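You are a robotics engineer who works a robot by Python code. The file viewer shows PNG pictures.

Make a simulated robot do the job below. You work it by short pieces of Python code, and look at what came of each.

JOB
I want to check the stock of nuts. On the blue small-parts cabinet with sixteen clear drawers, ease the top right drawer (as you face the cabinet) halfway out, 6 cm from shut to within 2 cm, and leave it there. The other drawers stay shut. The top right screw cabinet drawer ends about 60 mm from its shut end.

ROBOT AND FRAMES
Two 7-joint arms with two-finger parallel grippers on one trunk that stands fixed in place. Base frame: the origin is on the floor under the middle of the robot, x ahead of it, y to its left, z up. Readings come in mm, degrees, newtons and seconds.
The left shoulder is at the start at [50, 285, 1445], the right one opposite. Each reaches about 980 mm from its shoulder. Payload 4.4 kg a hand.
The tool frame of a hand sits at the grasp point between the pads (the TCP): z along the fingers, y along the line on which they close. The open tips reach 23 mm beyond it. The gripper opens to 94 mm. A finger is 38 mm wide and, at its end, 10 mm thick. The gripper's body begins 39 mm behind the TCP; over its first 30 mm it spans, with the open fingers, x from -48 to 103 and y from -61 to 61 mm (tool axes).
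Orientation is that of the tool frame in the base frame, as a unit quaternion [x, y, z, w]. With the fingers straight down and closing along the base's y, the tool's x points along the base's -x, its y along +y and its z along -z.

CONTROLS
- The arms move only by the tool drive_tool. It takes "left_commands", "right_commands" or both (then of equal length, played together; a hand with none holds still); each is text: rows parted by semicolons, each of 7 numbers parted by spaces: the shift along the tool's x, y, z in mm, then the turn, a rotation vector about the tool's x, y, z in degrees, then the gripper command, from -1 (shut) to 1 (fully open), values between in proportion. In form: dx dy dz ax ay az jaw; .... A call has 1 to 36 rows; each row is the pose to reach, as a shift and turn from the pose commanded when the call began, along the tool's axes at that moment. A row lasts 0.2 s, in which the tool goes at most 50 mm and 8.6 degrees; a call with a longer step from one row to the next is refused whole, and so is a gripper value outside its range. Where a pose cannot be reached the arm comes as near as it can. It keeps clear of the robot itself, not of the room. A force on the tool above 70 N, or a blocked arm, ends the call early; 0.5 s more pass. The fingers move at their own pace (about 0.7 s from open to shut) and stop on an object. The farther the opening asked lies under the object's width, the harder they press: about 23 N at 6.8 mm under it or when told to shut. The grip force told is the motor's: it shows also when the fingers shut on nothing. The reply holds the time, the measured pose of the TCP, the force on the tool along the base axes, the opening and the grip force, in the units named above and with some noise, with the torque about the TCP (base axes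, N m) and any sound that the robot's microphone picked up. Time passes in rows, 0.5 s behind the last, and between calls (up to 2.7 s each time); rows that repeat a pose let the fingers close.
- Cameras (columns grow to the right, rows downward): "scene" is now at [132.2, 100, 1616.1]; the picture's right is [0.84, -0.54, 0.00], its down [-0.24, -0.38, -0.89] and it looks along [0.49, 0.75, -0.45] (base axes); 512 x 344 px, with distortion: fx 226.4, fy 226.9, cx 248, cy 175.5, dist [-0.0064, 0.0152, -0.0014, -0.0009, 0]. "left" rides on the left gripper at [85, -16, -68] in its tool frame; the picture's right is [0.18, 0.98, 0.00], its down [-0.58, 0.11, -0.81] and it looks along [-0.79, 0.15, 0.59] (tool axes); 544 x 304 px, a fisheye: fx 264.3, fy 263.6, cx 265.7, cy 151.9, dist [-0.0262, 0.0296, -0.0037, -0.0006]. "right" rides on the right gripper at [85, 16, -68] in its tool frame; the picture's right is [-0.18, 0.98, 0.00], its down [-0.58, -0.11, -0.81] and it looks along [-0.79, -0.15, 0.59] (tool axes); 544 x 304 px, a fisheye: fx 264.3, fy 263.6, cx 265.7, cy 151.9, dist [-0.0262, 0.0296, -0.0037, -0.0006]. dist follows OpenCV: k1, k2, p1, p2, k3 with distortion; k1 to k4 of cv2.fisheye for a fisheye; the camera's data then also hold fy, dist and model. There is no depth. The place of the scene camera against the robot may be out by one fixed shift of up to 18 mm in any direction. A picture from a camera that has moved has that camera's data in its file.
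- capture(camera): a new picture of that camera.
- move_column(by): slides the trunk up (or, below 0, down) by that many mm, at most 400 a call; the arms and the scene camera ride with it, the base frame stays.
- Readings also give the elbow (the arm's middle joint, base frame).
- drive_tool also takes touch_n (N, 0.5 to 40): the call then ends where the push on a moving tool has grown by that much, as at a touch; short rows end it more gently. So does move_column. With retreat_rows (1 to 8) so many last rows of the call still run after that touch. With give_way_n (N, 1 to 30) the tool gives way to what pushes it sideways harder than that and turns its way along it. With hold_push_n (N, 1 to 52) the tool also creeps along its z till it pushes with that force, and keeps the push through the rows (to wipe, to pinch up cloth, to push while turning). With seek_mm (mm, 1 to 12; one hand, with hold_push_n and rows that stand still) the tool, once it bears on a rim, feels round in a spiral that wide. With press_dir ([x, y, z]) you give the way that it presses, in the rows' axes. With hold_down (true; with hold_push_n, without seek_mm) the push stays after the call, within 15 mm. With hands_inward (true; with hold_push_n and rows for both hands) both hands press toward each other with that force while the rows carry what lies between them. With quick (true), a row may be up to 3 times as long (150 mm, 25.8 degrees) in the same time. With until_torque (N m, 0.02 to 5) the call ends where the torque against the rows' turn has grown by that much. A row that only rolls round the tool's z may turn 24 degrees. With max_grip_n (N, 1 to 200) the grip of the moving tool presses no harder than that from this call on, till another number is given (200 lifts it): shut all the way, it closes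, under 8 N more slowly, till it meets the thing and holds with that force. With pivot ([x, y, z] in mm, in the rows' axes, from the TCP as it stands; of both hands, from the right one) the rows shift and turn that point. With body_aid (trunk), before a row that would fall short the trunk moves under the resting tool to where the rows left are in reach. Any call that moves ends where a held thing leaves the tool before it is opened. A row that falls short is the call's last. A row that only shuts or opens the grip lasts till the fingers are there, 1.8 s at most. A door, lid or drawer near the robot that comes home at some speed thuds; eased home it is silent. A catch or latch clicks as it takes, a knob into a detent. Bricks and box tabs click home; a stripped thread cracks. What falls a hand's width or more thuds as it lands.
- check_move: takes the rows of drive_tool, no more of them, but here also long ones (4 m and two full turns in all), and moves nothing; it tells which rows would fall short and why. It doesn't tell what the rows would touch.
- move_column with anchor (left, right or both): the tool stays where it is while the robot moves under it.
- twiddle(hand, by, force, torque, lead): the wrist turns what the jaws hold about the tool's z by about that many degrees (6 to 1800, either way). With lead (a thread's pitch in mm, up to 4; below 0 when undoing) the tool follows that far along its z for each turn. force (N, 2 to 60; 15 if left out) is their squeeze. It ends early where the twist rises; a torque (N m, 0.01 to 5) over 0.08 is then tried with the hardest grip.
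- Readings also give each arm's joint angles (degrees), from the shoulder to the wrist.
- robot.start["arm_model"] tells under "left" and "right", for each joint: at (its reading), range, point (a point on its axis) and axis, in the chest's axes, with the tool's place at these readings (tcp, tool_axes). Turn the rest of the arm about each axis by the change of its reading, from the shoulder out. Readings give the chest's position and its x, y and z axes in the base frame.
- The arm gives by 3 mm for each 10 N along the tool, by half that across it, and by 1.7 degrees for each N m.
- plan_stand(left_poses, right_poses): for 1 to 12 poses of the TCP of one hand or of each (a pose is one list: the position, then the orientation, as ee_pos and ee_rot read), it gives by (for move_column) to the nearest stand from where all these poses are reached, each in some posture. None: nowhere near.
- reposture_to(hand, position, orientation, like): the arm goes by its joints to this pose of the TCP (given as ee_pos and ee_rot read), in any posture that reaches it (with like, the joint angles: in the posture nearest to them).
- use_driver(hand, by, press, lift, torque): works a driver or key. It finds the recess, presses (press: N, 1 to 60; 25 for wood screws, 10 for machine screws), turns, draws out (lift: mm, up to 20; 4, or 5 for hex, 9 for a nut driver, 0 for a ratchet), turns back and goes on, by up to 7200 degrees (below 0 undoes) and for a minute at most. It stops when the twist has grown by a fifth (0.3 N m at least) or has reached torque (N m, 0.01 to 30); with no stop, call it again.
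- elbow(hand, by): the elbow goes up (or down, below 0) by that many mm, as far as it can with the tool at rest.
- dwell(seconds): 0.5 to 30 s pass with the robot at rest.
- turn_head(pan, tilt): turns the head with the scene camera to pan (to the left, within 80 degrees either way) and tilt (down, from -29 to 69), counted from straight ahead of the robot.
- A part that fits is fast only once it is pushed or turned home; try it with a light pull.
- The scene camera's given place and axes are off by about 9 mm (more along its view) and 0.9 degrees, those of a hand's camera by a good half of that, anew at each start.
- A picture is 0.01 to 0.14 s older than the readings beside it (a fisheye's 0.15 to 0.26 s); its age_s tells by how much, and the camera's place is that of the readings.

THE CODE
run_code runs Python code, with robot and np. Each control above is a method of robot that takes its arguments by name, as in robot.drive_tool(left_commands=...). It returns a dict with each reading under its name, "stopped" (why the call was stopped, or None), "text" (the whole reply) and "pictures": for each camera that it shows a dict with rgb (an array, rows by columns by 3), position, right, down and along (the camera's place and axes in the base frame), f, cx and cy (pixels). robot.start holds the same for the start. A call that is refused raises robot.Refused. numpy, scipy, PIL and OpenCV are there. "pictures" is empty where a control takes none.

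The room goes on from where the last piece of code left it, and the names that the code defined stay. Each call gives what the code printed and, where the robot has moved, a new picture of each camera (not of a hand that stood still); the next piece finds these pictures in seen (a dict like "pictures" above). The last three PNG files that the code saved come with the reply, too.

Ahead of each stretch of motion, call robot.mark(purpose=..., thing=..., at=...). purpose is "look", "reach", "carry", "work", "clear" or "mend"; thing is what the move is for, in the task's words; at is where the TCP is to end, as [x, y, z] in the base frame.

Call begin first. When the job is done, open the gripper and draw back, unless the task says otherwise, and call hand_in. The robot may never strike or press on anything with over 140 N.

Request:
begin()

```text
The code runs in /workdir/runs/start0.
t: 0.0
left_ee_pos: [343.3, 481.7, 1566.1]
left_ee_rot: [0.0, 1.0, 0.0, 0.0]
left_force: [-0.1, 0.4, 0.2]
left_moment: [0.01, 0.0, -0.01]
left_grip_width: 94.2
left_gripper_force: 0.0
left_joint angles: [21.7, 116.5, 7.5, 118.6, 127.4, -102.6, 29.4]
left_elbow: [-2.5, 657.9, 1629.8]
right_ee_pos: [431.1, 39.1, 1636.7]
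right_ee_rot: [0.0, 1.0, 0.001, 0.0]
right_force: [0.1, -0.9, 1.2]
right_moment: [0.01, -0.02, 0.02]
right_grip_width: 94.1
right_gripper_force: 0.1
right_joint angles: [123.0, 10.2, -77.6, 89.1, -56.4, 106.3, -92.5]
right_elbow: [397.8, -339.9, 1674.5]
trunk travel left (down, up): [-524.0, 39.0]
chest position: [0.4, -0.1, 1445.2]
chest axes: [[1.0, 0.0, 0.0], [0.0, 1.0, 0.0], [0.0, 0.0, 1.0]]
head pan, tilt: [57.1, 26.6]
at 0 s; pictures: scene, right, left
```

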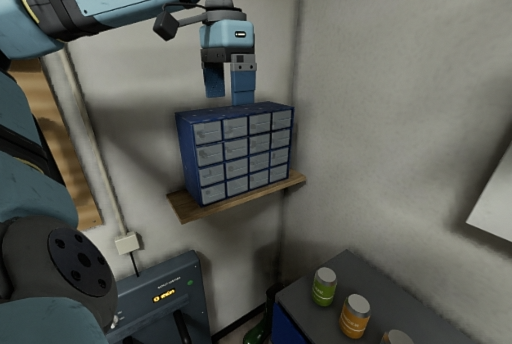

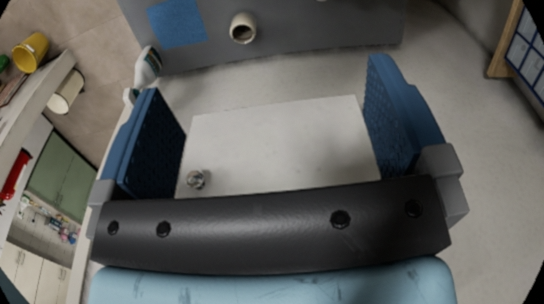

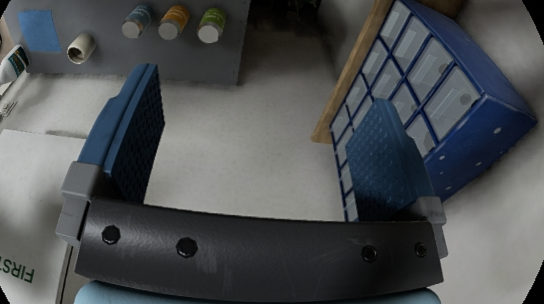

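```python
import cv2, json
from PIL import Image
st=robot.start
print(st.keys())
for k,p in st['pictures'].items():
    print(k,{a:b for a,b in p.items() if a!='rgb'})
print(st['arm_model'])
def save(p,name,box=None,s=3):
    im=p['rgb'] if isinstance(p,dict) else p
    im=np.asarray(im).astype(np.uint8)
    if box: im=im[box[1]:box[3],box[0]:box[2]]
    im=cv2.resize(im,None,fx=s,fy=s,interpolation=cv2.INTER_CUBIC)
    Image.fromarray(im).save(name)
P0=st['pictures']
save(P0['scene'],'a.png',(160,85,320,235),7)
save(P0['left'],'b.png',(294,0,544,240),4)
save(P0['scene'],'c.png',None,2.5)
```

```text
dict_keys(['stopped', 'text', 't', 'left_ee_pos', 'left_ee_rot', 'left_force', 'left_moment', 'left_grip_width', 'left_gripper_force', 'left_joint angles', 'left_elbow', 'right_ee_pos', 'right_ee_rot', 'right_force', 'right_moment', 'right_grip_width', 'right_gripper_force', 'right_joint angles', 'right_elbow', 'trunk travel left (down, up)', 'chest position', 'chest axes', 'head pan, tilt', 'pictures', 'arm_model'])
scene {'position': array([ 132.2,  100. , 1616.1]), 'right': array([ 0.8394, -0.5435,  0.    ]), 'down': array([-0.2436, -0.3762, -0.8939]), 'along': array([ 0.4858,  0.7504, -0.4482]), 'f': 226.4, 'cx': 248.0, 'cy': 175.5, 'fy': 226.9, 'dist': array([-0.0064,  0.0152, -0.0014, -0.0009,  0.    ]), 'model': 'radial', 'age_s': 0.05}
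right {'position': array([ 344.2,   57.2, 1705.4]), 'right': array([1.843e-01, 9.829e-01, 8.000e-04]), 'down': array([ 0.5811, -0.1097,  0.8064]), 'along': array([ 0.7927, -0.1483, -0.5913]), 'f': 264.3, 'cx': 265.7, 'cy': 151.9, 'fy': 263.6, 'dist': array([-0.0262,  0.0296, -0.0037, -0.0006]), 'model': 'fisheye', 'age_s': 0.216}
left {'position': array([ 258.2,  467.3, 1635.4]), 'right': array([-1.833e-01,  9.831e-01, -2.000e-04]), 'down': array([0.5821, 0.1087, 0.8058]), 'along': array([ 0.7921,  0.1476, -0.5923]), 'f': 264.3, 'cx': 265.7, 'cy': 151.9, 'fy': 263.6, 'dist': array([-0.0262,  0.0296, -0.0037, -0.0006]), 'model': 'fisheye', 'age_s': 0.226}
{'left': {'at': [21.74, 116.53, 7.5, 118.61, 127.36, -102.64, 29.42], 'range': [[-66.0, 170.0], [-23.0, 147.0], [-147.0, 147.0], [2.0, 144.0], [-164.0, 164.0], [-115.0, 115.0], [-172.0, 172.0]], 'point': [[50.0, 209.4, 0.0], [50.0, 285.0, 0.0], [29.2, 397.7, 52.3], [-1.9, 659.6, 183.8], [112.4, 613.4, 223.7], [343.5, 482.9, 283.2], [343.5, 482.9, 228.2]], 'axis': [[0.0, -1.0, 0.0], [0.9289, 0.0, 0.3703], [0.1654, -0.8947, -0.415], [0.4497, 0.4429, -0.7757], [-0.8498, 0.4795, -0.2188], [-0.4915, -0.8709, 0.0002], [0.0, 0.0002, 1.0]], 'slides': [False, False, False, False, False, False, False], 'tcp': [343.5, 482.9, 121.2], 'tool_axes': [[-1.0, 0.0003, 0.0], [0.0003, 1.0, -0.0002], [0.0, -0.0002, -1.0]]}, 'right': {'at': [122.96, 10.24, -77.63, 89.13, -56.39, 106.34, -92.48], 'range': [[-66.0, 170.0], [-23.0, 147.0], [-147.0, 147.0], [2.0, 144.0], [-164.0, 164.0], [-115.0, 115.0], [-172.0, 172.0]], 'point': [[50.0, -209.4, 0.0], [50.0, -285.0, 0.0], [154.0, -307.4, 67.5], [397.4, -340.4, 230.4], [419.2, -221.6, 277.1], [430.5, 39.1, 353.9], [430.6, 39.1, 298.9]], 'axis': [[0.0, -1.0, 0.0], [0.5441, 0.0, -0.839], [0.8257, -0.1778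, 0.5354], [-0.5634, -0.2107, 0.7989], [0.0417, 0.9584, 0.2822], [-0.9991, 0.0435, -0.0003], [0.0003, 0.0009, -1.0]], 'slides': [False, False, False, False, False, False, False], 'tcp': [430.6, 39.2, 191.9], 'tool_axes': [[-1.0, 0.0002, -0.0003], [0.0002, 1.0, 0.0009], [0.0003, 0.0009, -1.0]]}}
at 0 s; pictures: a.png, b.png, c.png
```

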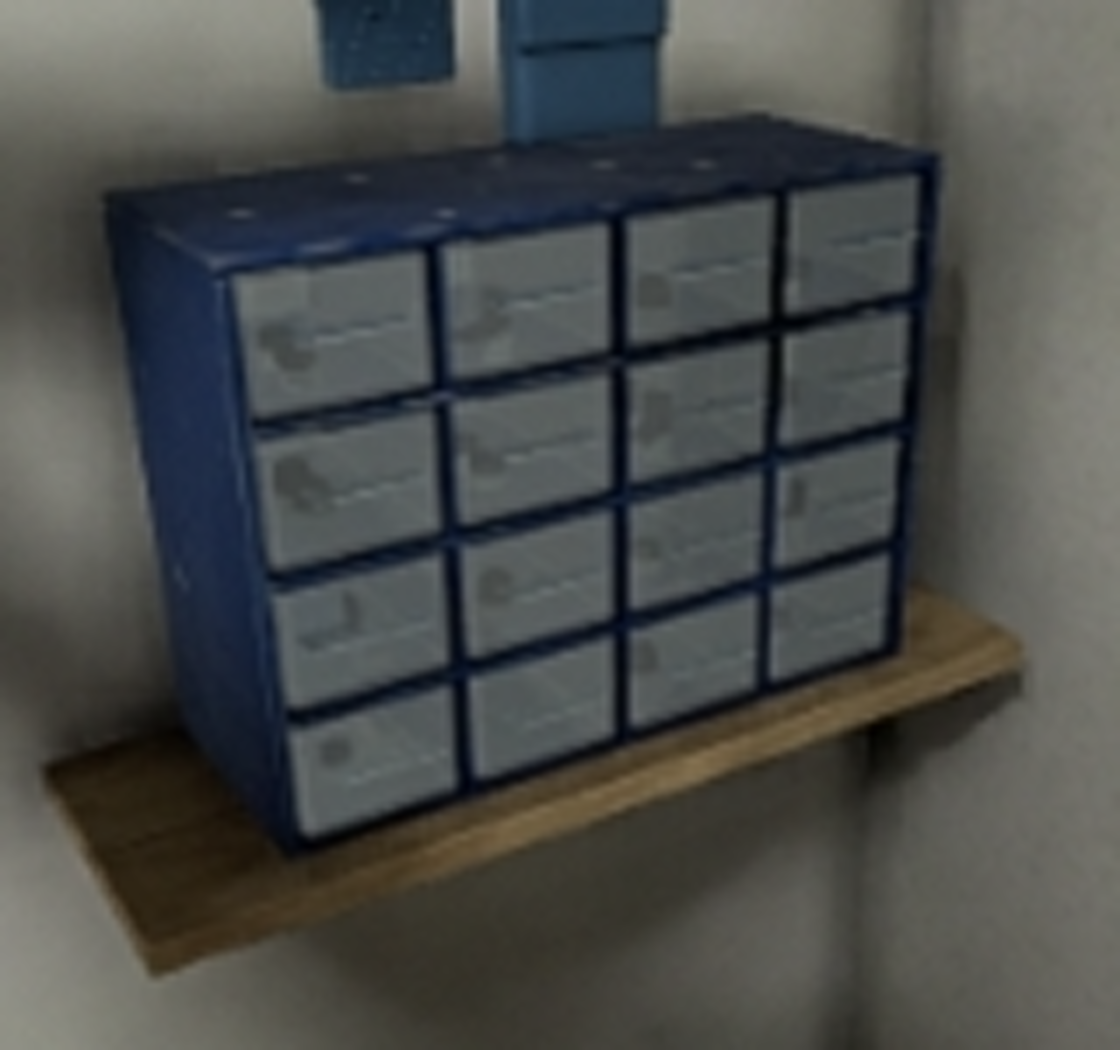

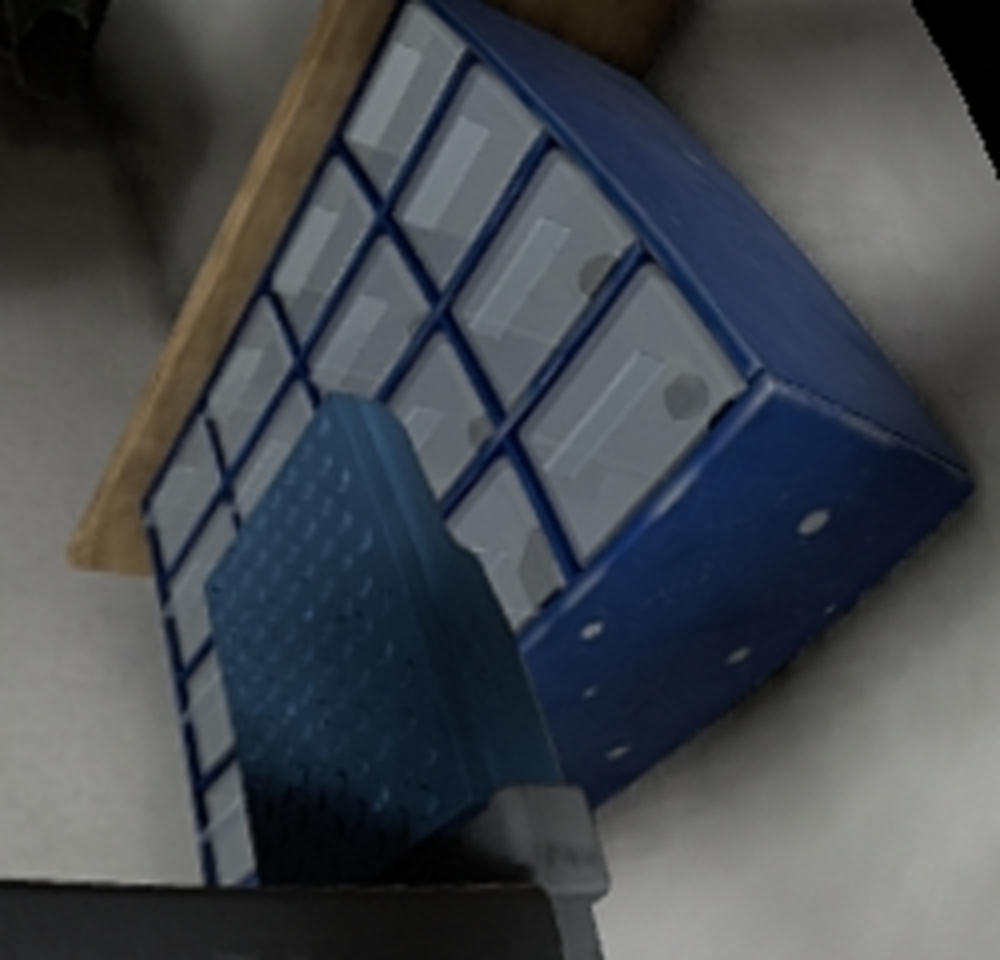

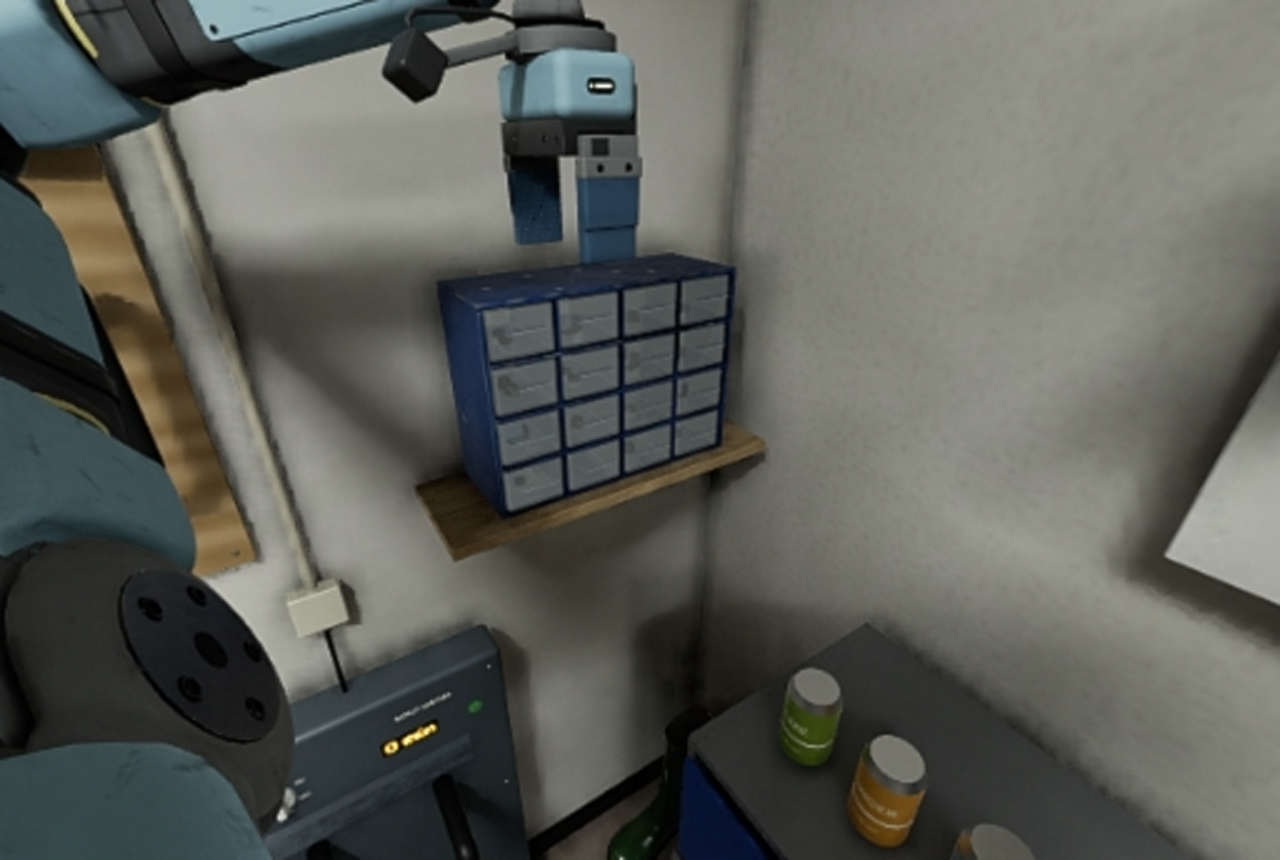

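```python
from scipy.optimize import least_squares
from scipy.spatial.transform import Rotation as Rot
def KD(p): return np.array([[p['f'],0,p['cx']],[0,p.get('fy',p['f']),p['cy']],[0,0,1.]]),np.array(p['dist'],float)
def Rc(p): return np.array([p['right'],p['down'],p['along']],float)
def ray(p,uv):
    K,D=KD(p); a=np.array(uv,float).reshape(1,1,2)
    n=(cv2.fisheye.undistortPoints(a,K,D) if p['model']=='fisheye' else cv2.undistortPoints(a,K,D)).ravel()
    d=Rc(p).T@np.array([n[0],n[1],1.]); return d/np.linalg.norm(d)
def proj(p,X):
    X=np.atleast_2d(X).astype(float); K,D=KD(p)
    c=(X-p['position'])@Rc(p).T
    if p['model']=='fisheye':
        r=np.hypot(c[:,0],c[:,1]); th=np.arctan2(r,c[:,2])
        td=th*(1+D[0]*th**2+D[1]*th**4+D[2]*th**6+D[3]*th**8)
        return np.c_[K[0,0]*td*c[:,0]/r+K[0,2],K[1,1]*td*c[:,1]/r+K[1,2]]
    return cv2.projectPoints(c,np.zeros(3),np.zeros(3),K,D)[0].reshape(-1,2)
def tri(obs):
    A=np.zeros((3,3));b=np.zeros(3)
    for p,uv in obs:
        d=ray(p,uv);M=np.eye(3)-np.outer(d,d);A+=M;b+=M@p['position']
    X=np.linalg.solve(A,b)
    return X,[np.linalg.norm(np.cross(X-p['position'],ray(p,uv))) for p,uv in obs]
def un(uv,o,s): return (o[0]+(uv[0]+.5)/s-.5,o[1]+(uv[1]+.5)/s-.5)
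S=lambda *uv: un(uv,(160,85),7)
L=lambda *uv: un(uv,(294,0),4)
pairs={'TL':(S(222,268),L(770,378)),'c1r1':(S(440,397),L(507,433)),'c1r2':(S(450,537),L(441,307)),'c1r3':(S(461,672),L(384,213)),'c2r3':(S(622,622),L(301,363)),'c3r3':(S(767,585),L(226,480)),'BR':(S(903,650),L(143,505)),'backTL':(S(107,195),L(973,482)),'shelfR':(S(1026,645),L(72,556))}
for k,(a,b) in pairs.items():
    X,e=tri([(P0['scene'],a),(P0['left'],b)]);print(k,X.round(1),np.round(e,1))
save(P0['right'],'a.png',(444,0,544,130),8)
```

```text
TL [ 344.3  724.3 1461.6] [0.8 0.8]
c1r1 [ 441.   727.  1389.7] [0.1 0.1]
c1r2 [ 439.2  723.5 1322. ] [1.4 1.4]
c1r3 [ 442.6  727.1 1247.3] [1.9 1.9]
c2r3 [ 536.9  726.7 1249.2] [2.7 2.7]
c3r3 [ 630.9  725.8 1246.2] [4.1 4.1]
BR [ 737.8  727.2 1173.8] [6.3 6.3]
backTL [ 341.   860.  1468.3] [0.4 0.4]
shelfR [ 814.1  701.2 1164.8] [9.3 9.3]
at 0 s; pictures: a.png
```

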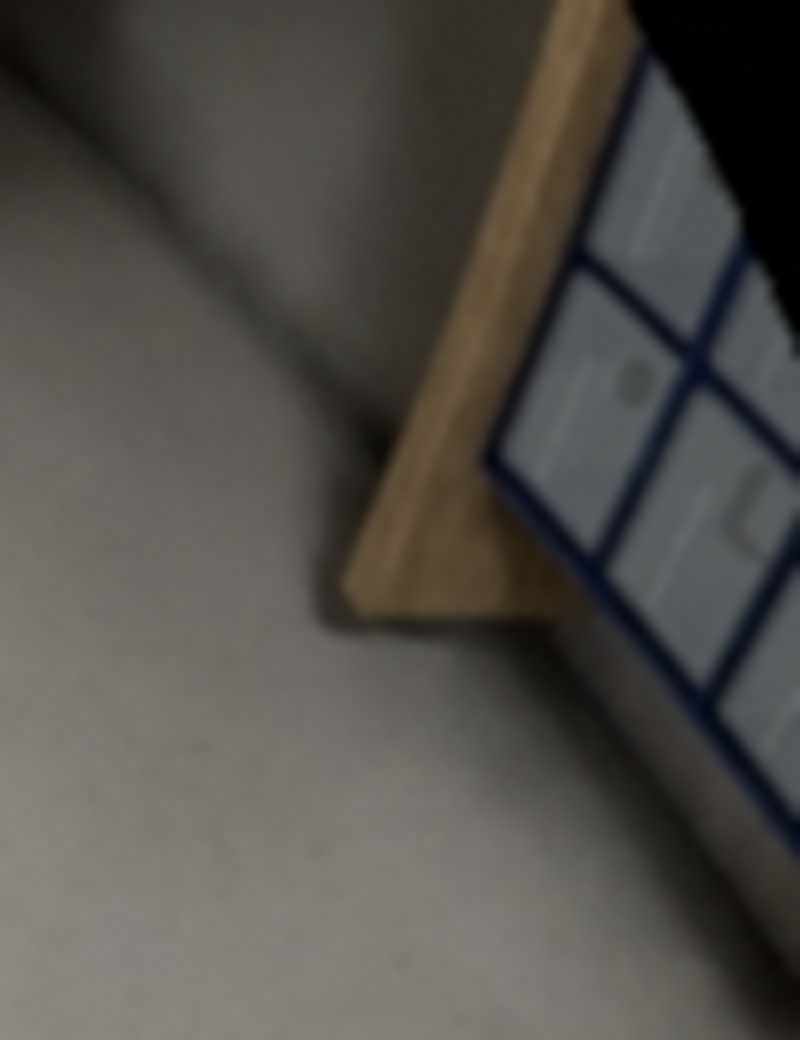

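```python
def avg(cam,n=8):
    ps=[robot.capture(camera=cam)['pictures'][cam] for _ in range(n)]
    p=dict(ps[0]); p['rgb']=np.mean([q['rgb'].astype(float) for q in ps],0)
    for k in ('position','right','down','along'): p[k]=np.mean([q[k] for q in ps],0)
    return p
A0={c:avg(c) for c in ('scene','left','right')}
def savec(p,name,box,s,lo=40,hi=160):
    im=np.asarray(p['rgb'],np.float32)[box[1]:box[3],box[0]:box[2]]
    im=cv2.resize(im,None,fx=s,fy=s,interpolation=cv2.INTER_CUBIC)
    im=np.clip((im-lo)/(hi-lo)*255,0,255).astype(np.uint8)
    Image.fromarray(im).save(name); return im
savec(A0['scene'],'a.png',(185,100,300,170),10)
savec(A0['left'],'b.png',(370,0,500,160),7,30,140)
for c in A0: print(A0[c]['position'],A0[c]['along'])
```

```text
[ 132.2  100.  1616.1] [ 0.4858  0.7504 -0.4482]
[ 258.2  467.3 1635.4] [ 0.7921  0.1476 -0.5923]
[ 344.2   57.2 1705.4] [ 0.7927 -0.1483 -0.5913]
at 0 s; pictures: a.png, b.png
```

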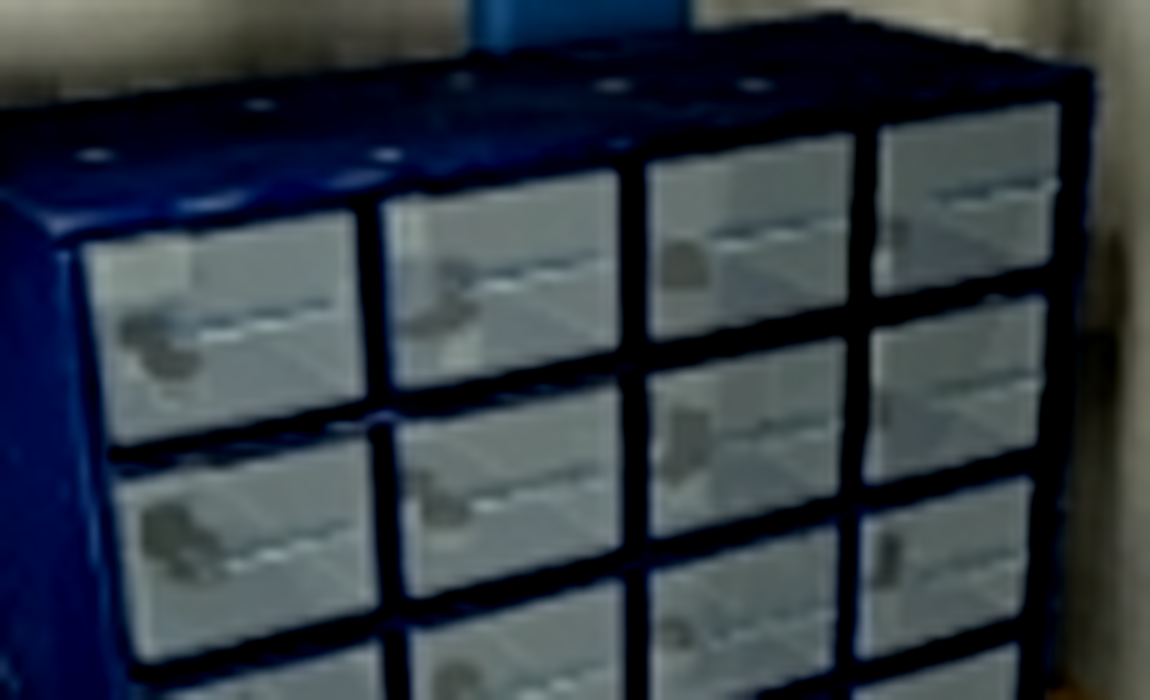

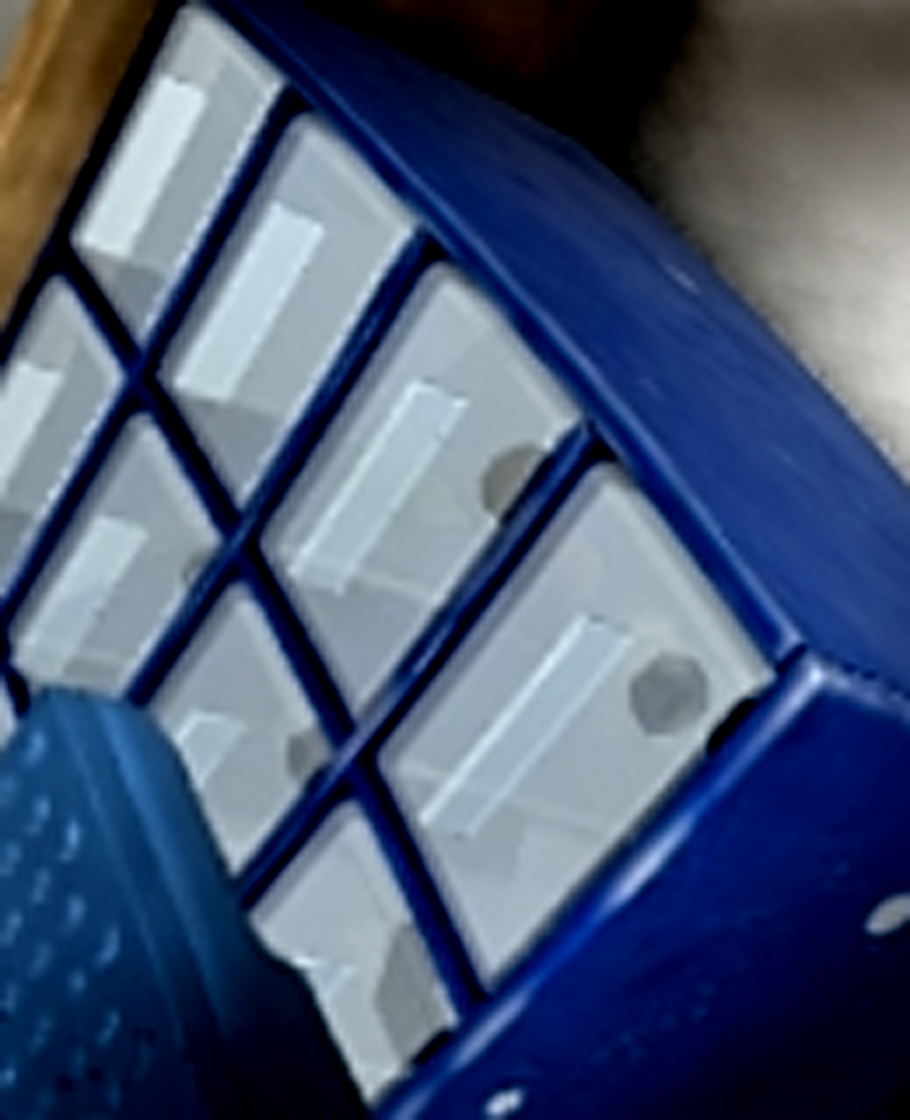

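```python
S2=lambda *uv: un(uv,(185,100),10)
L2=lambda *uv: un(uv,(370,0),7)
R2=lambda *uv: un(uv,(444,0),8)
obs={'scene':[((1,1),S2(380,418)),((2,1),S2(633,360)),((3,1),S2(860,315)),((1,2),S2(393,617)),((2,2),S2(635,555)),((3,2),S2(851,505)),((1,3),S(461,672)),((2,3),S(622,622)),((3,3),S(767,585)),((0,0),S2(68,237)),((4,0),S2(1076,87)),((4,1),S2(1062,278)),((0,1),S2(97,467))],
'left':[((1,1),L2(357,762)),((1,2),L2(241,547)),((1,3),L2(139,380)),((1,4),L2(57,250)),((2,3),L(301,363)),((3,3),L(226,480)),((4,4),L(146,505)),((1,0),L2(478,1008)),((0,0),L2(800,672))],
'right':[((4,4),R2(490,460)),((3,4),R2(575,250)),((3,3),R2(697,362)),((4,3),R2(597,575)),((4,2),R2(708,712))]}
def G(g,c,r,out=0):
    x0,y0,z0,yaw,w,h=g[:6]
    ex=np.array([np.cos(yaw),np.sin(yaw),0]);ey=np.array([-np.sin(yaw),np.cos(yaw),0])
    return np.array([x0,y0,z0])+ex*w*(c-3.5)-np.array([0,0,h*(r-.5)])-ey*out
def adj(p,d):
    q=dict(p); R=Rc(p); q['position']=p['position']+R.T@d[:3]
    R2_=Rot.from_rotvec(np.radians(d[3:6])).as_matrix()@R
    q['right'],q['down'],q['along']=R2_; return q
cams=['scene','left','right']
sig={'scene':np.array([5,5,8,.55,.55,.55]),'left':np.array([3,3,4,.3,.3,.3]),'right':np.array([3,3,4,.3,.3,.3])}
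views=[(c,A0[c],obs[c]) for c in cams]
def res(v):
    r=[]
    for c,p,o in views:
        i=cams.index(c); q=adj(p,v[6+6*i:12+6*i])
        for cr,uv in o: r+=list((proj(q,G(v,*cr))[0]-uv)/.5)
    for i,c in enumerate(cams): r+=list(v[6+6*i:12+6*i]/sig[c])
    return np.array(r)
f=least_squares(res,np.r_[684,726,1425,0,96,72,np.zeros(18)],x_scale='jac'); v=f.x
np.set_printoptions(suppress=True,precision=2,linewidth=150)
print(v[:6],np.degrees(v[3]),v[6:].reshape(3,6),np.sqrt(np.mean(f.fun**2)),np.sqrt(np.diag(np.linalg.inv(f.jac.T@f.jac)))[:6])
def hit(p,uv,P,n):
    d=ray(p,uv); return p['position']+d*((P-p['position'])@n)/(d@n)
ql=adj(A0['left'],v[12:18]); qs=adj(A0['scene'],v[6:12])
ey=np.array([-np.sin(v[3]),np.cos(v[3]),0])
for r,(a,b,c_,d) in {0.5:((636,632),(470,836),(588,616),(422,822)),1.5:((467,402),(338,592),(418,383),(292,572)),2.5:((324,226),(220,402),(276,204),(174,388)),3.5:((208,95),(120,256),(170,78),(78,240))}.items():
    C=G(v,.5,r)
    X=[hit(ql,L2(*u),C,ey) for u in (a,b)]
    Y=[hit(ql,L2(*u),(X[0]+X[1])/2,np.array([0,0,1.])) for u in (c_,d)]
    print(r,[ (x-C).round(1) for x in X+Y])
C=G(v,3.5,.5)
for u in ((945,203),(1057,183)): print(hit(qs,S2(*u),C-15*ey,ey)-C)
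```

```text
[ 692.03  739.49 1410.15   -0.02   97.34   72.97] -0.9207508906831465 [[ 0.38  2.6   3.76  0.65  0.21 -0.43]
 [-0.26 -1.17 -1.99 -0.12 -0.14 -0.11]
 [ 0.83  1.83  0.36  0.05 -0.03 -0.32]] 0.7421931979391767 [7.71 7.87 4.73 0.01 1.67 1.24]
0.5 [array([-25.9,   0.4,   3. ]), array([31.6, -0.5,  3.6]), array([-25.5, -14.1,   3.3]), array([ 31.5, -14.9,   3.3])]
1.5 [array([-25.3,   0.4,   1.5]), array([31. , -0.5,  1.6]), array([-25.1, -14.4,   1.6]), array([ 29.6, -15.5,   1.6])]
2.5 [array([-25.5,   0.4,  -1.1]), array([30.8, -0.5, -1.5]), array([-26.1, -15. ,  -1.3]), array([ 31.1, -15.3,  -1.3])]
3.5 [array([-26. ,   0.4,  -2.3]), array([30.7, -0.5, -4.2]), array([-26.3, -12.1,  -3.3]), array([ 29.8, -15.8,  -3.3])]
[-23.76 -14.62   5.6 ]
[ 29.12 -15.47   5.87]
at 0 s; pictures: none, as the robot has not moved
```

```python
print('first aid corner',tri([(A0['scene'],(466.5,222)),(A0['right'],(355,95))]))
print('bench corner',tri([(A0['scene'],(347,249.5)),(A0['left'],(237,85))]))
cmdP=np.array(st['left_ee_pos'],float); cmdR=Rot.from_quat(st['left_ee_rot'])
def rows_for(poses):
    out=[]
    for P,R,j in poses:
        d=cmdR.inv().apply(np.array(P)-cmdP); a=(cmdR.inv()*R).as_rotvec(degrees=True)
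        out.append(' '.join('%.3f'%x for x in (*d,*a,j)))
    return '; '.join(out)
jaw=lambda w: w/47.-1
Rg=Rot.from_matrix(np.array([[-1,0,0],[0,0,1],[0,1,0.]]).T)
pre=np.array([690,645,1415.])
def bez(ps,t):
    ps=[np.array(p,float) for p in ps]
    while len(ps)>1: ps=[a+(b-a)*t for a,b in zip(ps,ps[1:])]
    return ps[0]
N=20; poses=[]
rv=(cmdR.inv()*Rg).as_rotvec()
sm=lambda t: (lambda u:u*u*(3-2*u))(min(max(t,0),1))
for i in range(1,N+1):
    t=i/N
    poses.append((bez([cmdP,[520,490,1500],[685,560,1418],pre],sm(t)),cmdR*Rot.from_rotvec(rv*sm(t/0.9)),jaw(94-(94-40)*sm(t))))
rows=rows_for(poses)
print(robot.check_move(left_commands=rows)['text'])
print(robot.check_move(left_commands=rows_for(poses+[([690,715,1415],Rg,0),([690,655,1415],Rg,0),([690,580,1415],Rg,0)]))['text'])
# own model of the arm, to see where the links go
am=st['arm_model']['left']; ch=np.array(st['chest position'])
def fk(q):
    R=np.eye(3);t=np.zeros(3);pts=[]
    for i in range(7):
        p=np.array(am['point'][i]);a=np.array(am['axis'][i]);pts.append(R@p+t+ch)
        Ri=Rot.from_rotvec(a*np.radians(q[i]-am['at'][i])).as_matrix()
        t=t+R@(p-Ri@p);R=R@Ri
    return R@np.array(am['tcp'])+t+ch,Rot.from_matrix(R@np.array(am['tool_axes']).T),np.array(pts)
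q=np.array(am['at'])
for P,R,j in poses+[(np.array([690,715,1415]),Rg,0)]:
    q0=q.copy()
    def rr(q):
        a,b,_=fk(q);return np.r_[a-P,(b.inv()*R).as_rotvec(degrees=True)*5,(q-q0)*.1]
    q=least_squares(rr,q0,bounds=np.array(am['range']).T).x
    print(P.round(),q.round(),fk(q)[2][3].round(),fk(q)[2][5].round())
```

```text
first aid corner (array([ 695.96,  168.49, 1329.4 ]), [np.float64(0.13809413854087008), np.float64(0.13809413854086422)])
bench corner (array([868.14, 474.  , 903.79]), [np.float64(6.243329483552671), np.float64(6.243329483552673)])
every row is in reach
every row is in reach
[ 347.  482. 1565.] [  21.  117.    8.  119.  127. -102.   29.] [   1.  658. 1633.] [ 347.  480. 1727.]
[ 358.  483. 1561.] [  18.  119.    9.  118.  125. -101.   29.] [   8.  652. 1645.] [ 358.  474. 1722.]
[ 375.  484. 1554.] [ 13. 121.  11. 118. 122. -99.  28.] [  21.  643. 1663.] [ 375.  465. 1715.]
[ 398.  486. 1545.] [  7. 124.  12. 117. 119. -96.  28.] [  39.  631. 1684.] [ 398.  454. 1704.]
[ 425.  490. 1534.] [  1. 128.  13. 115. 115. -94.  28.] [  64.  615. 1705.] [ 425.  443. 1689.]
[ 455.  495. 1522.] [ -5. 131.  14. 113. 110. -91.  28.] [  94.  596. 1724.] [ 455.  431. 1671.]
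[ 487.  502. 1509.] [-11. 136.  15. 111. 105. -89.  29.] [ 128.  575. 1739.] [ 487.  421. 1649.]
[ 519.  511. 1495.] [-17. 140.  15. 108. 100. -87.  31.] [ 165.  552. 1749.] [ 519.  413. 1623.]
[ 551.  522. 1480.] [-23. 144.  14. 104.  95. -86.  32.] [ 203.  529. 1751.] [ 551.  408. 1595.]
[ 581.  535. 1467.] [-29. 147.  13. 100.  90. -86.  34.] [ 239.  510. 1746.] [ 581.  406. 1566.]
[ 608.  548. 1454.] [-35. 147.  15.  96.  83. -89.  35.] [ 270.  509. 1725.] [ 608.  408. 1536.]
[ 632.  563. 1443.] [-40. 147.  17.  92.  76. -92.  36.] [ 295.  509. 1703.] [ 632.  414. 1508.]
[ 651.  578. 1434.] [-45. 147.  18.  88.  69. -94.  36.] [ 316.  508. 1683.] [ 651.  423. 1482.]
[ 666.  592. 1427.] [-49. 147.  19.  85.  64. -96.  35.] [ 331.  508. 1665.] [ 666.  434. 1459.]
[ 677.  606. 1422.] [-52. 147.  19.  82.  60. -97.  35.] [ 341.  508. 1651.] [ 676.  446. 1441.]
[ 683.  619. 1418.] [-54. 147.  18.  79.  56. -97.  35.] [ 348.  508. 1640.] [ 683.  457. 1427.]
[ 687.  630. 1416.] [-55. 147.  17.  78.  54. -97.  35.] [ 352.  509. 1634.] [ 687.  468. 1419.]
[ 689.  638. 1415.] [-55. 147.  17.  77.  54. -97.  35.] [ 353.  509. 1631.] [ 689.  476. 1415.]
[ 690.  643. 1415.] [-56. 147.  17.  76.  54. -96.  35.] [ 353.  511. 1630.] [ 690.  481. 1415.]
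[ 690.  645. 1415.] [-56. 147.  17.  76.  53. -96.  35.] [ 353.  512. 1629.] [ 690.  483. 1415.]
[ 690  715 1415] [-57. 143.  14.  70.  51. -89.  32.] [ 344.  533. 1615.] [ 690.  553. 1415.]
at 0 s; pictures: scene
```

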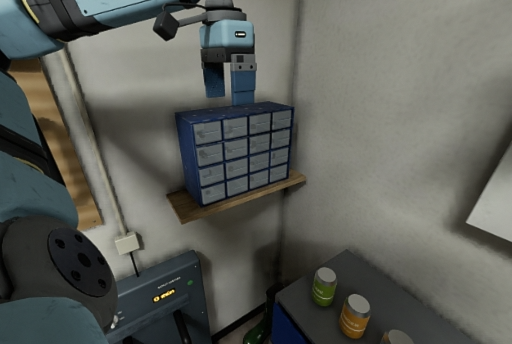

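```python
def go(poses,**kw):
    global cmdP,cmdR
    r=robot.drive_tool(left_commands=rows_for(poses),**kw)
    print(r['text'])
    if r['stopped'] is None: cmdP,cmdR=np.array(poses[-1][0],float),poses[-1][1]
    else: cmdP,cmdR=np.array(r['left_ee_pos'],float),Rot.from_quat(r['left_ee_rot'])
    return r
robot.mark(purpose='reach',thing='top right drawer of the blue small-parts cabinet',at=pre.tolist())
r=go(poses)
```

```text
t: 4.3
left_ee_pos: [689.1, 646.5, 1415.3]
left_ee_rot: [0.0, 0.708, 0.706, -0.001]
left_force: [-0.1, -0.4, 0.5]
left_moment: [-0.01, -0.01, -0.02]
left_grip_width: 40.1
left_gripper_force: 0.0
left_joint angles: [-56.7, 143.7, 21.3, 76.0, 49.4, -98.1, 32.5]
left_elbow: [344.8, 526.5, 1619.0]
right_ee_pos: [430.9, 38.8, 1636.8]
right_ee_rot: [0.0, 1.0, 0.001, 0.0]
right_force: [0.2, 1.0, -0.5]
right_moment: [0.01, 0.01, 0.01]
right_grip_width: 94.1
right_gripper_force: 0.1
right_joint angles: [123.0, 10.2, -77.6, 89.0, -56.4, 106.4, -92.5]
right_elbow: [397.8, -339.9, 1674.5]
left joints allow a turn about the tool's z of: [200.0, -150.0]
trunk travel left (down, up): [-524.0, 39.0]
chest position: [-0.6, -0.2, 1444.9]
chest axes: [[1.0, -0.0001, 0.0001], [0.0001, 1.0, 0.0002], [-0.0001, -0.0002, 1.0]]
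head pan, tilt: [57.1, 26.6]
at 4 s; pictures: scene, left
```

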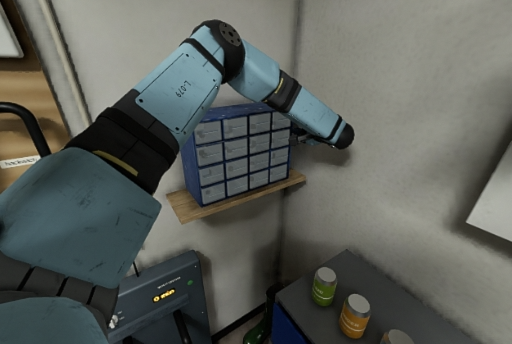

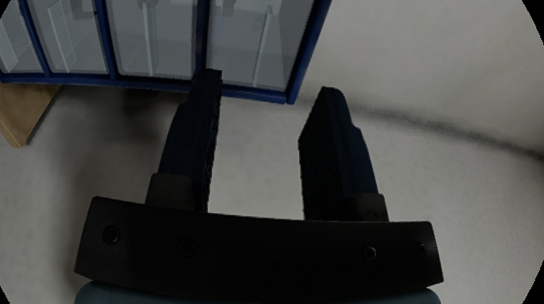

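```python
A1={c:avg(c) for c in ('scene','left')}
print({k:x for k,x in A1['left'].items() if k!='rgb'})
savec(A1['left'],'a.png',(180,0,350,120),7,0,130)
savec(A1['left'],'b.png',(0,0,200,150),6,0,130)
savec(A1['scene'],'c.png',(250,90,360,190),9,0,150)
```

```text
{'position': array([ 605.6,  577.3, 1400.1]), 'right': array([-0.18,  0.  ,  0.98]), 'down': array([ 0.58, -0.81,  0.11]), 'along': array([0.79, 0.59, 0.15]), 'f': 264.3, 'cx': 265.7, 'cy': 151.9, 'fy': 263.6, 'dist': array([-0.03,  0.03, -0.  , -0.  ]), 'model': 'fisheye', 'age_s': 0.237}
at 4 s; pictures: a.png, b.png, c.png
```

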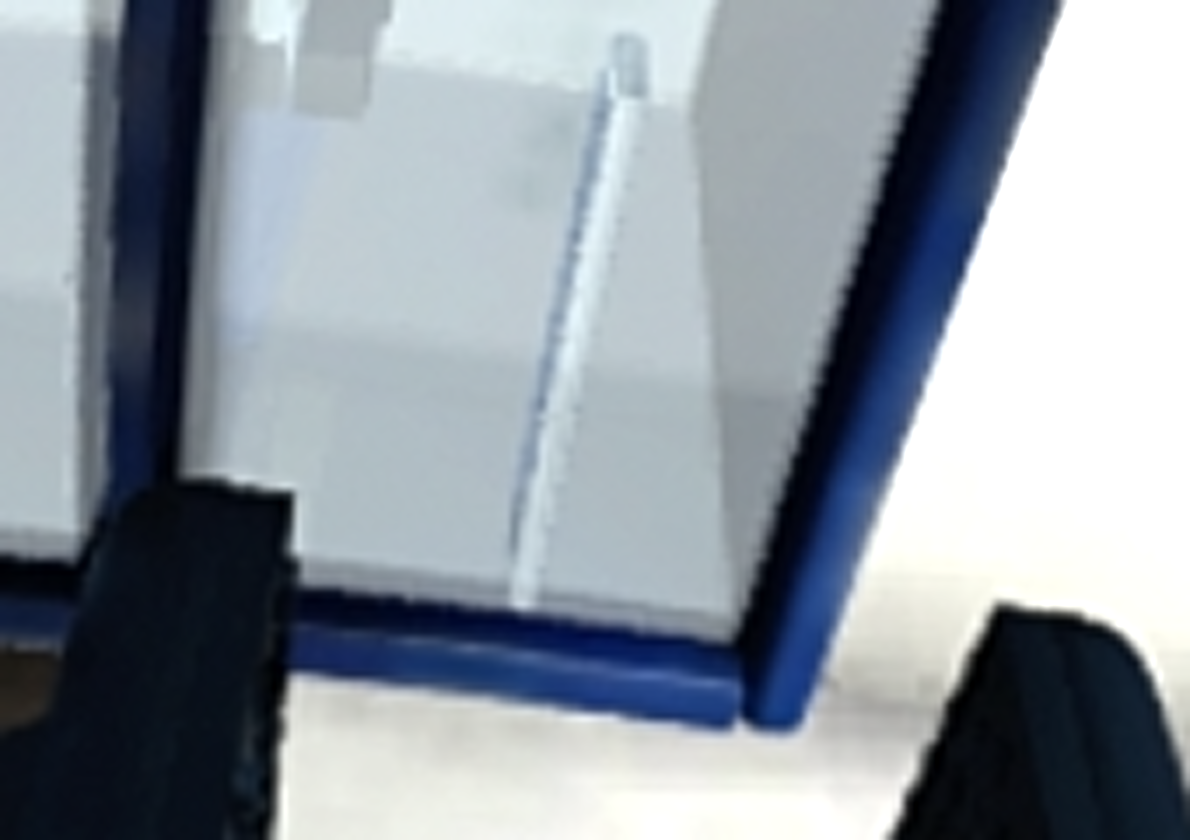

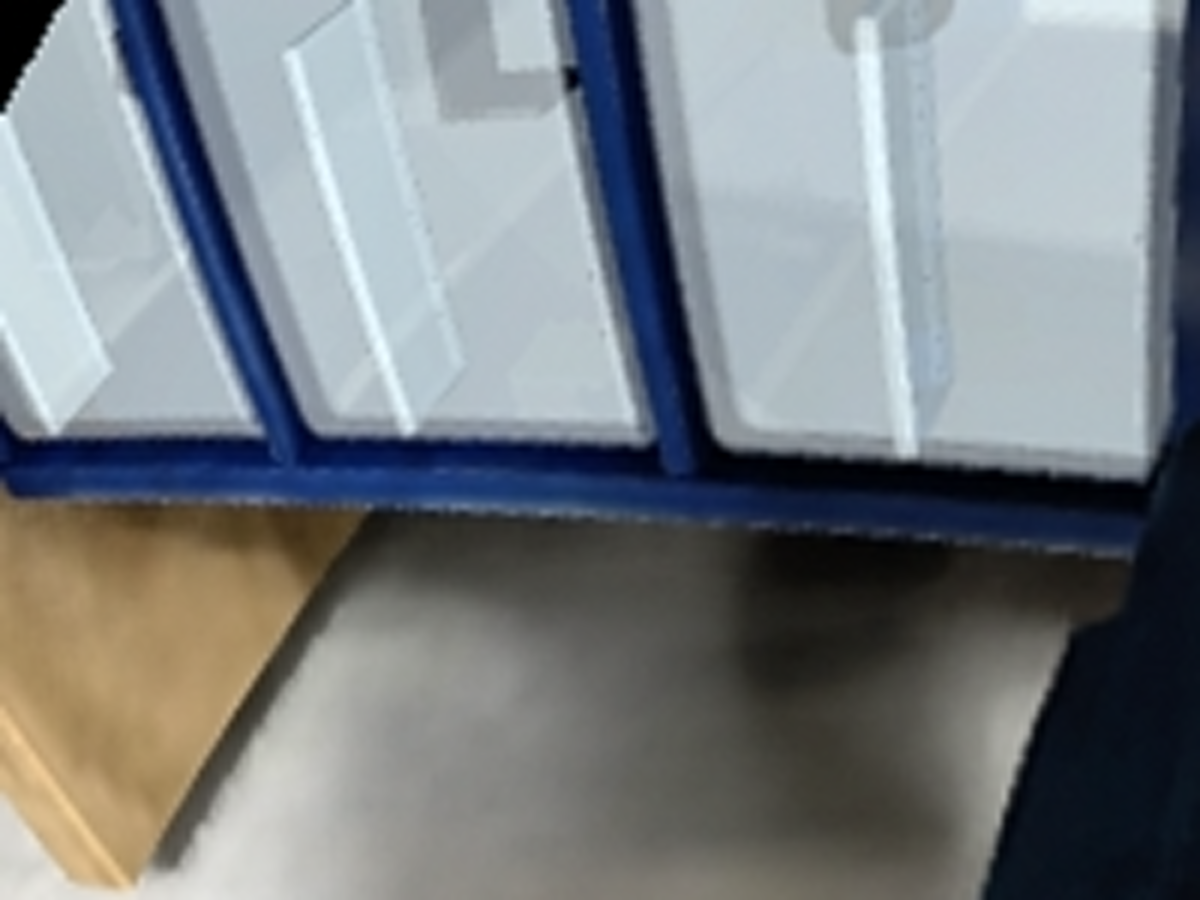

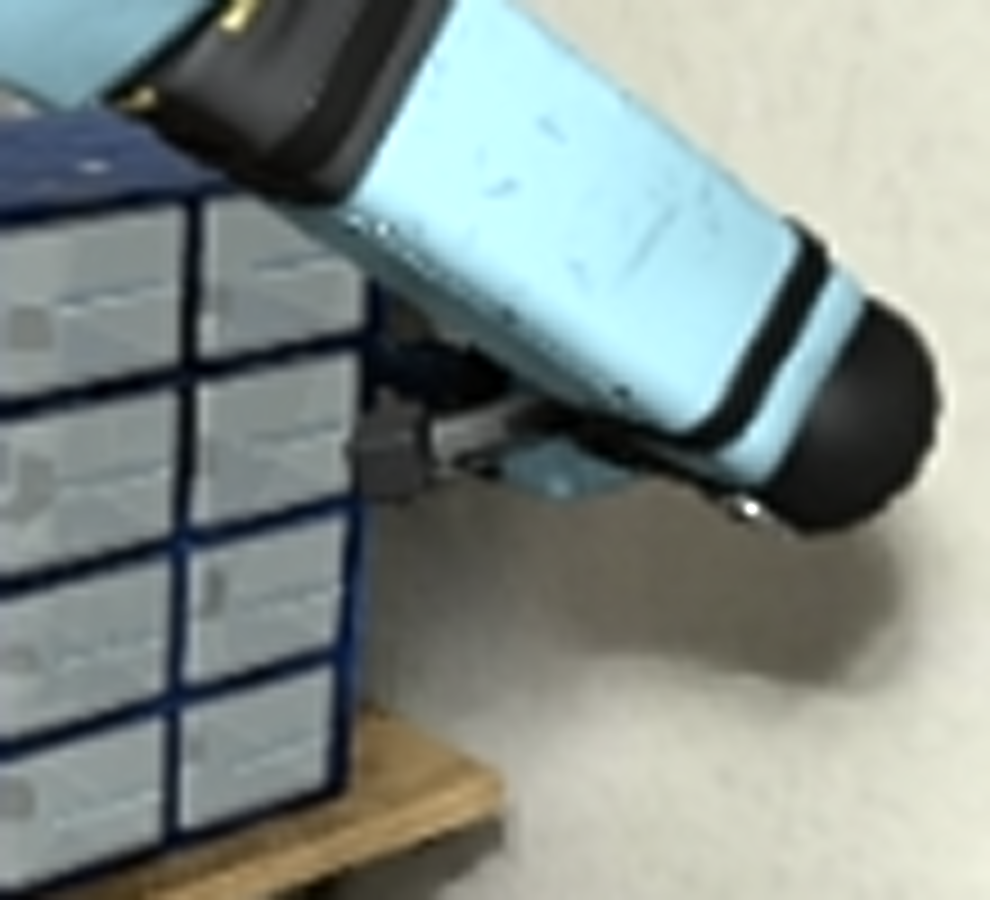

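```python
La=lambda *uv: un(uv,(180,0),7)
Lb=lambda *uv: un(uv,(0,0),6)
views=[(c,A0[c],obs[c]) for c in cams]+[('left',A1['left'],[((4,0),La(775,708)),((4,2),Lb(683,497)),((4,3),Lb(297,482))])]
# (col,row,side,front?,top offset)
tabs=[('left',A1['left'],[((3.5,.5,-1,1,0),La(626,97)),((3.5,.5,1,1,0),La(521,606)),((3.5,.5,-1,0,0),La(628,36)),
((3.5,1.5,-1,1,0),Lb(864,20)),((3.5,1.5,1,1,0),Lb(907,457)),((3.5,1.5,1,0,1),Lb(952,385)),
((3.5,2.5,-1,1,0),Lb(291,55)),((3.5,2.5,1,1,0),Lb(408,434)),((3.5,2.5,1,0,1),Lb(463,365)),((3.5,3.5,1,1,0),Lb(52,433)),((3.5,3.5,1,0,1),Lb(111,369))])]
o=[]
for r_,(a,b,c_,d) in {0.5:((636,632),(470,836),(590,616),(425,822)),1.5:((467,402),(338,592),(420,383),(295,572)),2.5:((324,226),(220,402),(278,204),(176,388)),3.5:((208,95),(120,256),(172,78),(80,240))}.items():
    o+=[((.5,r_,-1,0,1),L2(*a)),((.5,r_,1,0,1),L2(*b)),((.5,r_,-1,1,0),L2(*c_)),((.5,r_,1,1,0),L2(*d))]
tabs.append(('left',A0['left'],o))
tabs.append(('scene',A0['scene'],[((3.5,.5,-1,1,0),S2(945,203)),((3.5,.5,1,1,0),S2(1057,183))]))
def T(v,c,r,s,fr,top):
    a,d,dz,o0=v[24:28]
    return G(v,c+s*a/v[4],r,o0+d*fr)+[0,0,dz+1.3*top]
def res2(v,fing=True):
    r=list(res(v))
    for c,p,o in tabs:
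        i=cams.index(c); q=adj(p,v[6+6*i:12+6*i])
        for k,uv in o: r+=list((proj(q,T(v,*k))[0]-uv)/.6)
    return np.array(r)
f=least_squares(res2,np.r_[v[:24],28,15,3,0],x_scale='jac',loss='soft_l1'); v=f.x
print(v[:6],np.degrees(v[3]),v[6:24].reshape(3,6),v[24:],np.sqrt(np.mean(f.fun**2)),np.sqrt(np.diag(np.linalg.inv(f.jac.T@f.jac)))[:6])
print('tab front mid',T(v,3.5,.5,0,1,0),'root',T(v,3.5,.5,0,0,0))
Pm=np.array(r['left_ee_pos']);Rm=Rot.from_quat(r['left_ee_rot'])
for q in (A1['left'],adj(A1['left'],v[12:18])):
  for uv in (La(293,492),La(998,604)):
    print(Rm.inv().apply(hit(q,uv,Pm+Rm.apply([0,0,23]),Rm.apply([0,0,1]))-Pm))
```

```text
[ 690.54  737.1  1409.77   -0.01   97.36   73.2 ] -0.39557299770045184 [[ 1.1   1.78  3.29  0.86  0.2  -0.2 ]
 [ 2.25 -3.07  0.61 -0.25  0.12  0.17]
 [ 0.24  1.31  0.42  0.04  0.01 -0.22]] [27.28 13.69  4.77  2.19] 0.9193041288486383 [3.41 1.25 1.14 0.01 0.28 0.5 ]
tab front mid [ 690.43  721.23 1414.54] root [ 690.53  734.92 1414.54]
[ 15.14 -21.77  23.  ]
[14.59 23.53 23.  ]
[ 19.45 -19.97  23.  ]
[19.06 23.75 23.  ]
at 4 s; pictures: none, as the robot has not moved
```

```python
gp=np.array([690.5,709.5,1413.5])
robot.mark(purpose='reach',thing='pull tab of the top right drawer',at=gp.tolist())
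p0=cmdP.copy();N=12
r=go([(p0+(gp-p0)*(i/N),Rg,jaw(40-16*min(1,i/4))) for i in range(1,N+1)],touch_n=3)
A2={c:avg(c,5) for c in ('left',)}
savec(A2['left'],'a.png',(170,20,380,220),5,0,130)
```

```text
t: 7.3
left_ee_pos: [691.5, 710.3, 1414.2]
left_ee_rot: [0.0, 0.707, 0.707, -0.001]
left_force: [-0.1, 0.8, 0.2]
left_moment: [0.0, 0.03, -0.02]
left_grip_width: 24.1
left_gripper_force: 0.0
left_joint angles: [-58.0, 140.8, 19.6, 70.1, 46.9, -91.7, 30.2]
left_elbow: [337.3, 546.1, 1602.8]
right_ee_pos: [431.1, 39.2, 1636.7]
right_ee_rot: [0.0, 1.0, 0.001, 0.0]
right_force: [0.3, -0.1, 0.2]
right_moment: [-0.01, 0.0, -0.01]
right_grip_width: 94.1
right_gripper_force: 0.1
right_joint angles: [123.0, 10.2, -77.6, 89.1, -56.4, 106.4, -92.5]
right_elbow: [397.8, -339.9, 1674.5]
left joints allow a turn about the tool's z of: [200.0, -150.0]
trunk travel left (down, up): [-524.0, 39.0]
chest position: [-0.5, 0.1, 1444.9]
chest axes: [[1.0, 0.0, 0.0], [0.0, 1.0, -0.0001], [0.0, 0.0001, 1.0]]
head pan, tilt: [57.1, 26.6]
at 7 s; pictures: scene, left, a.png
```

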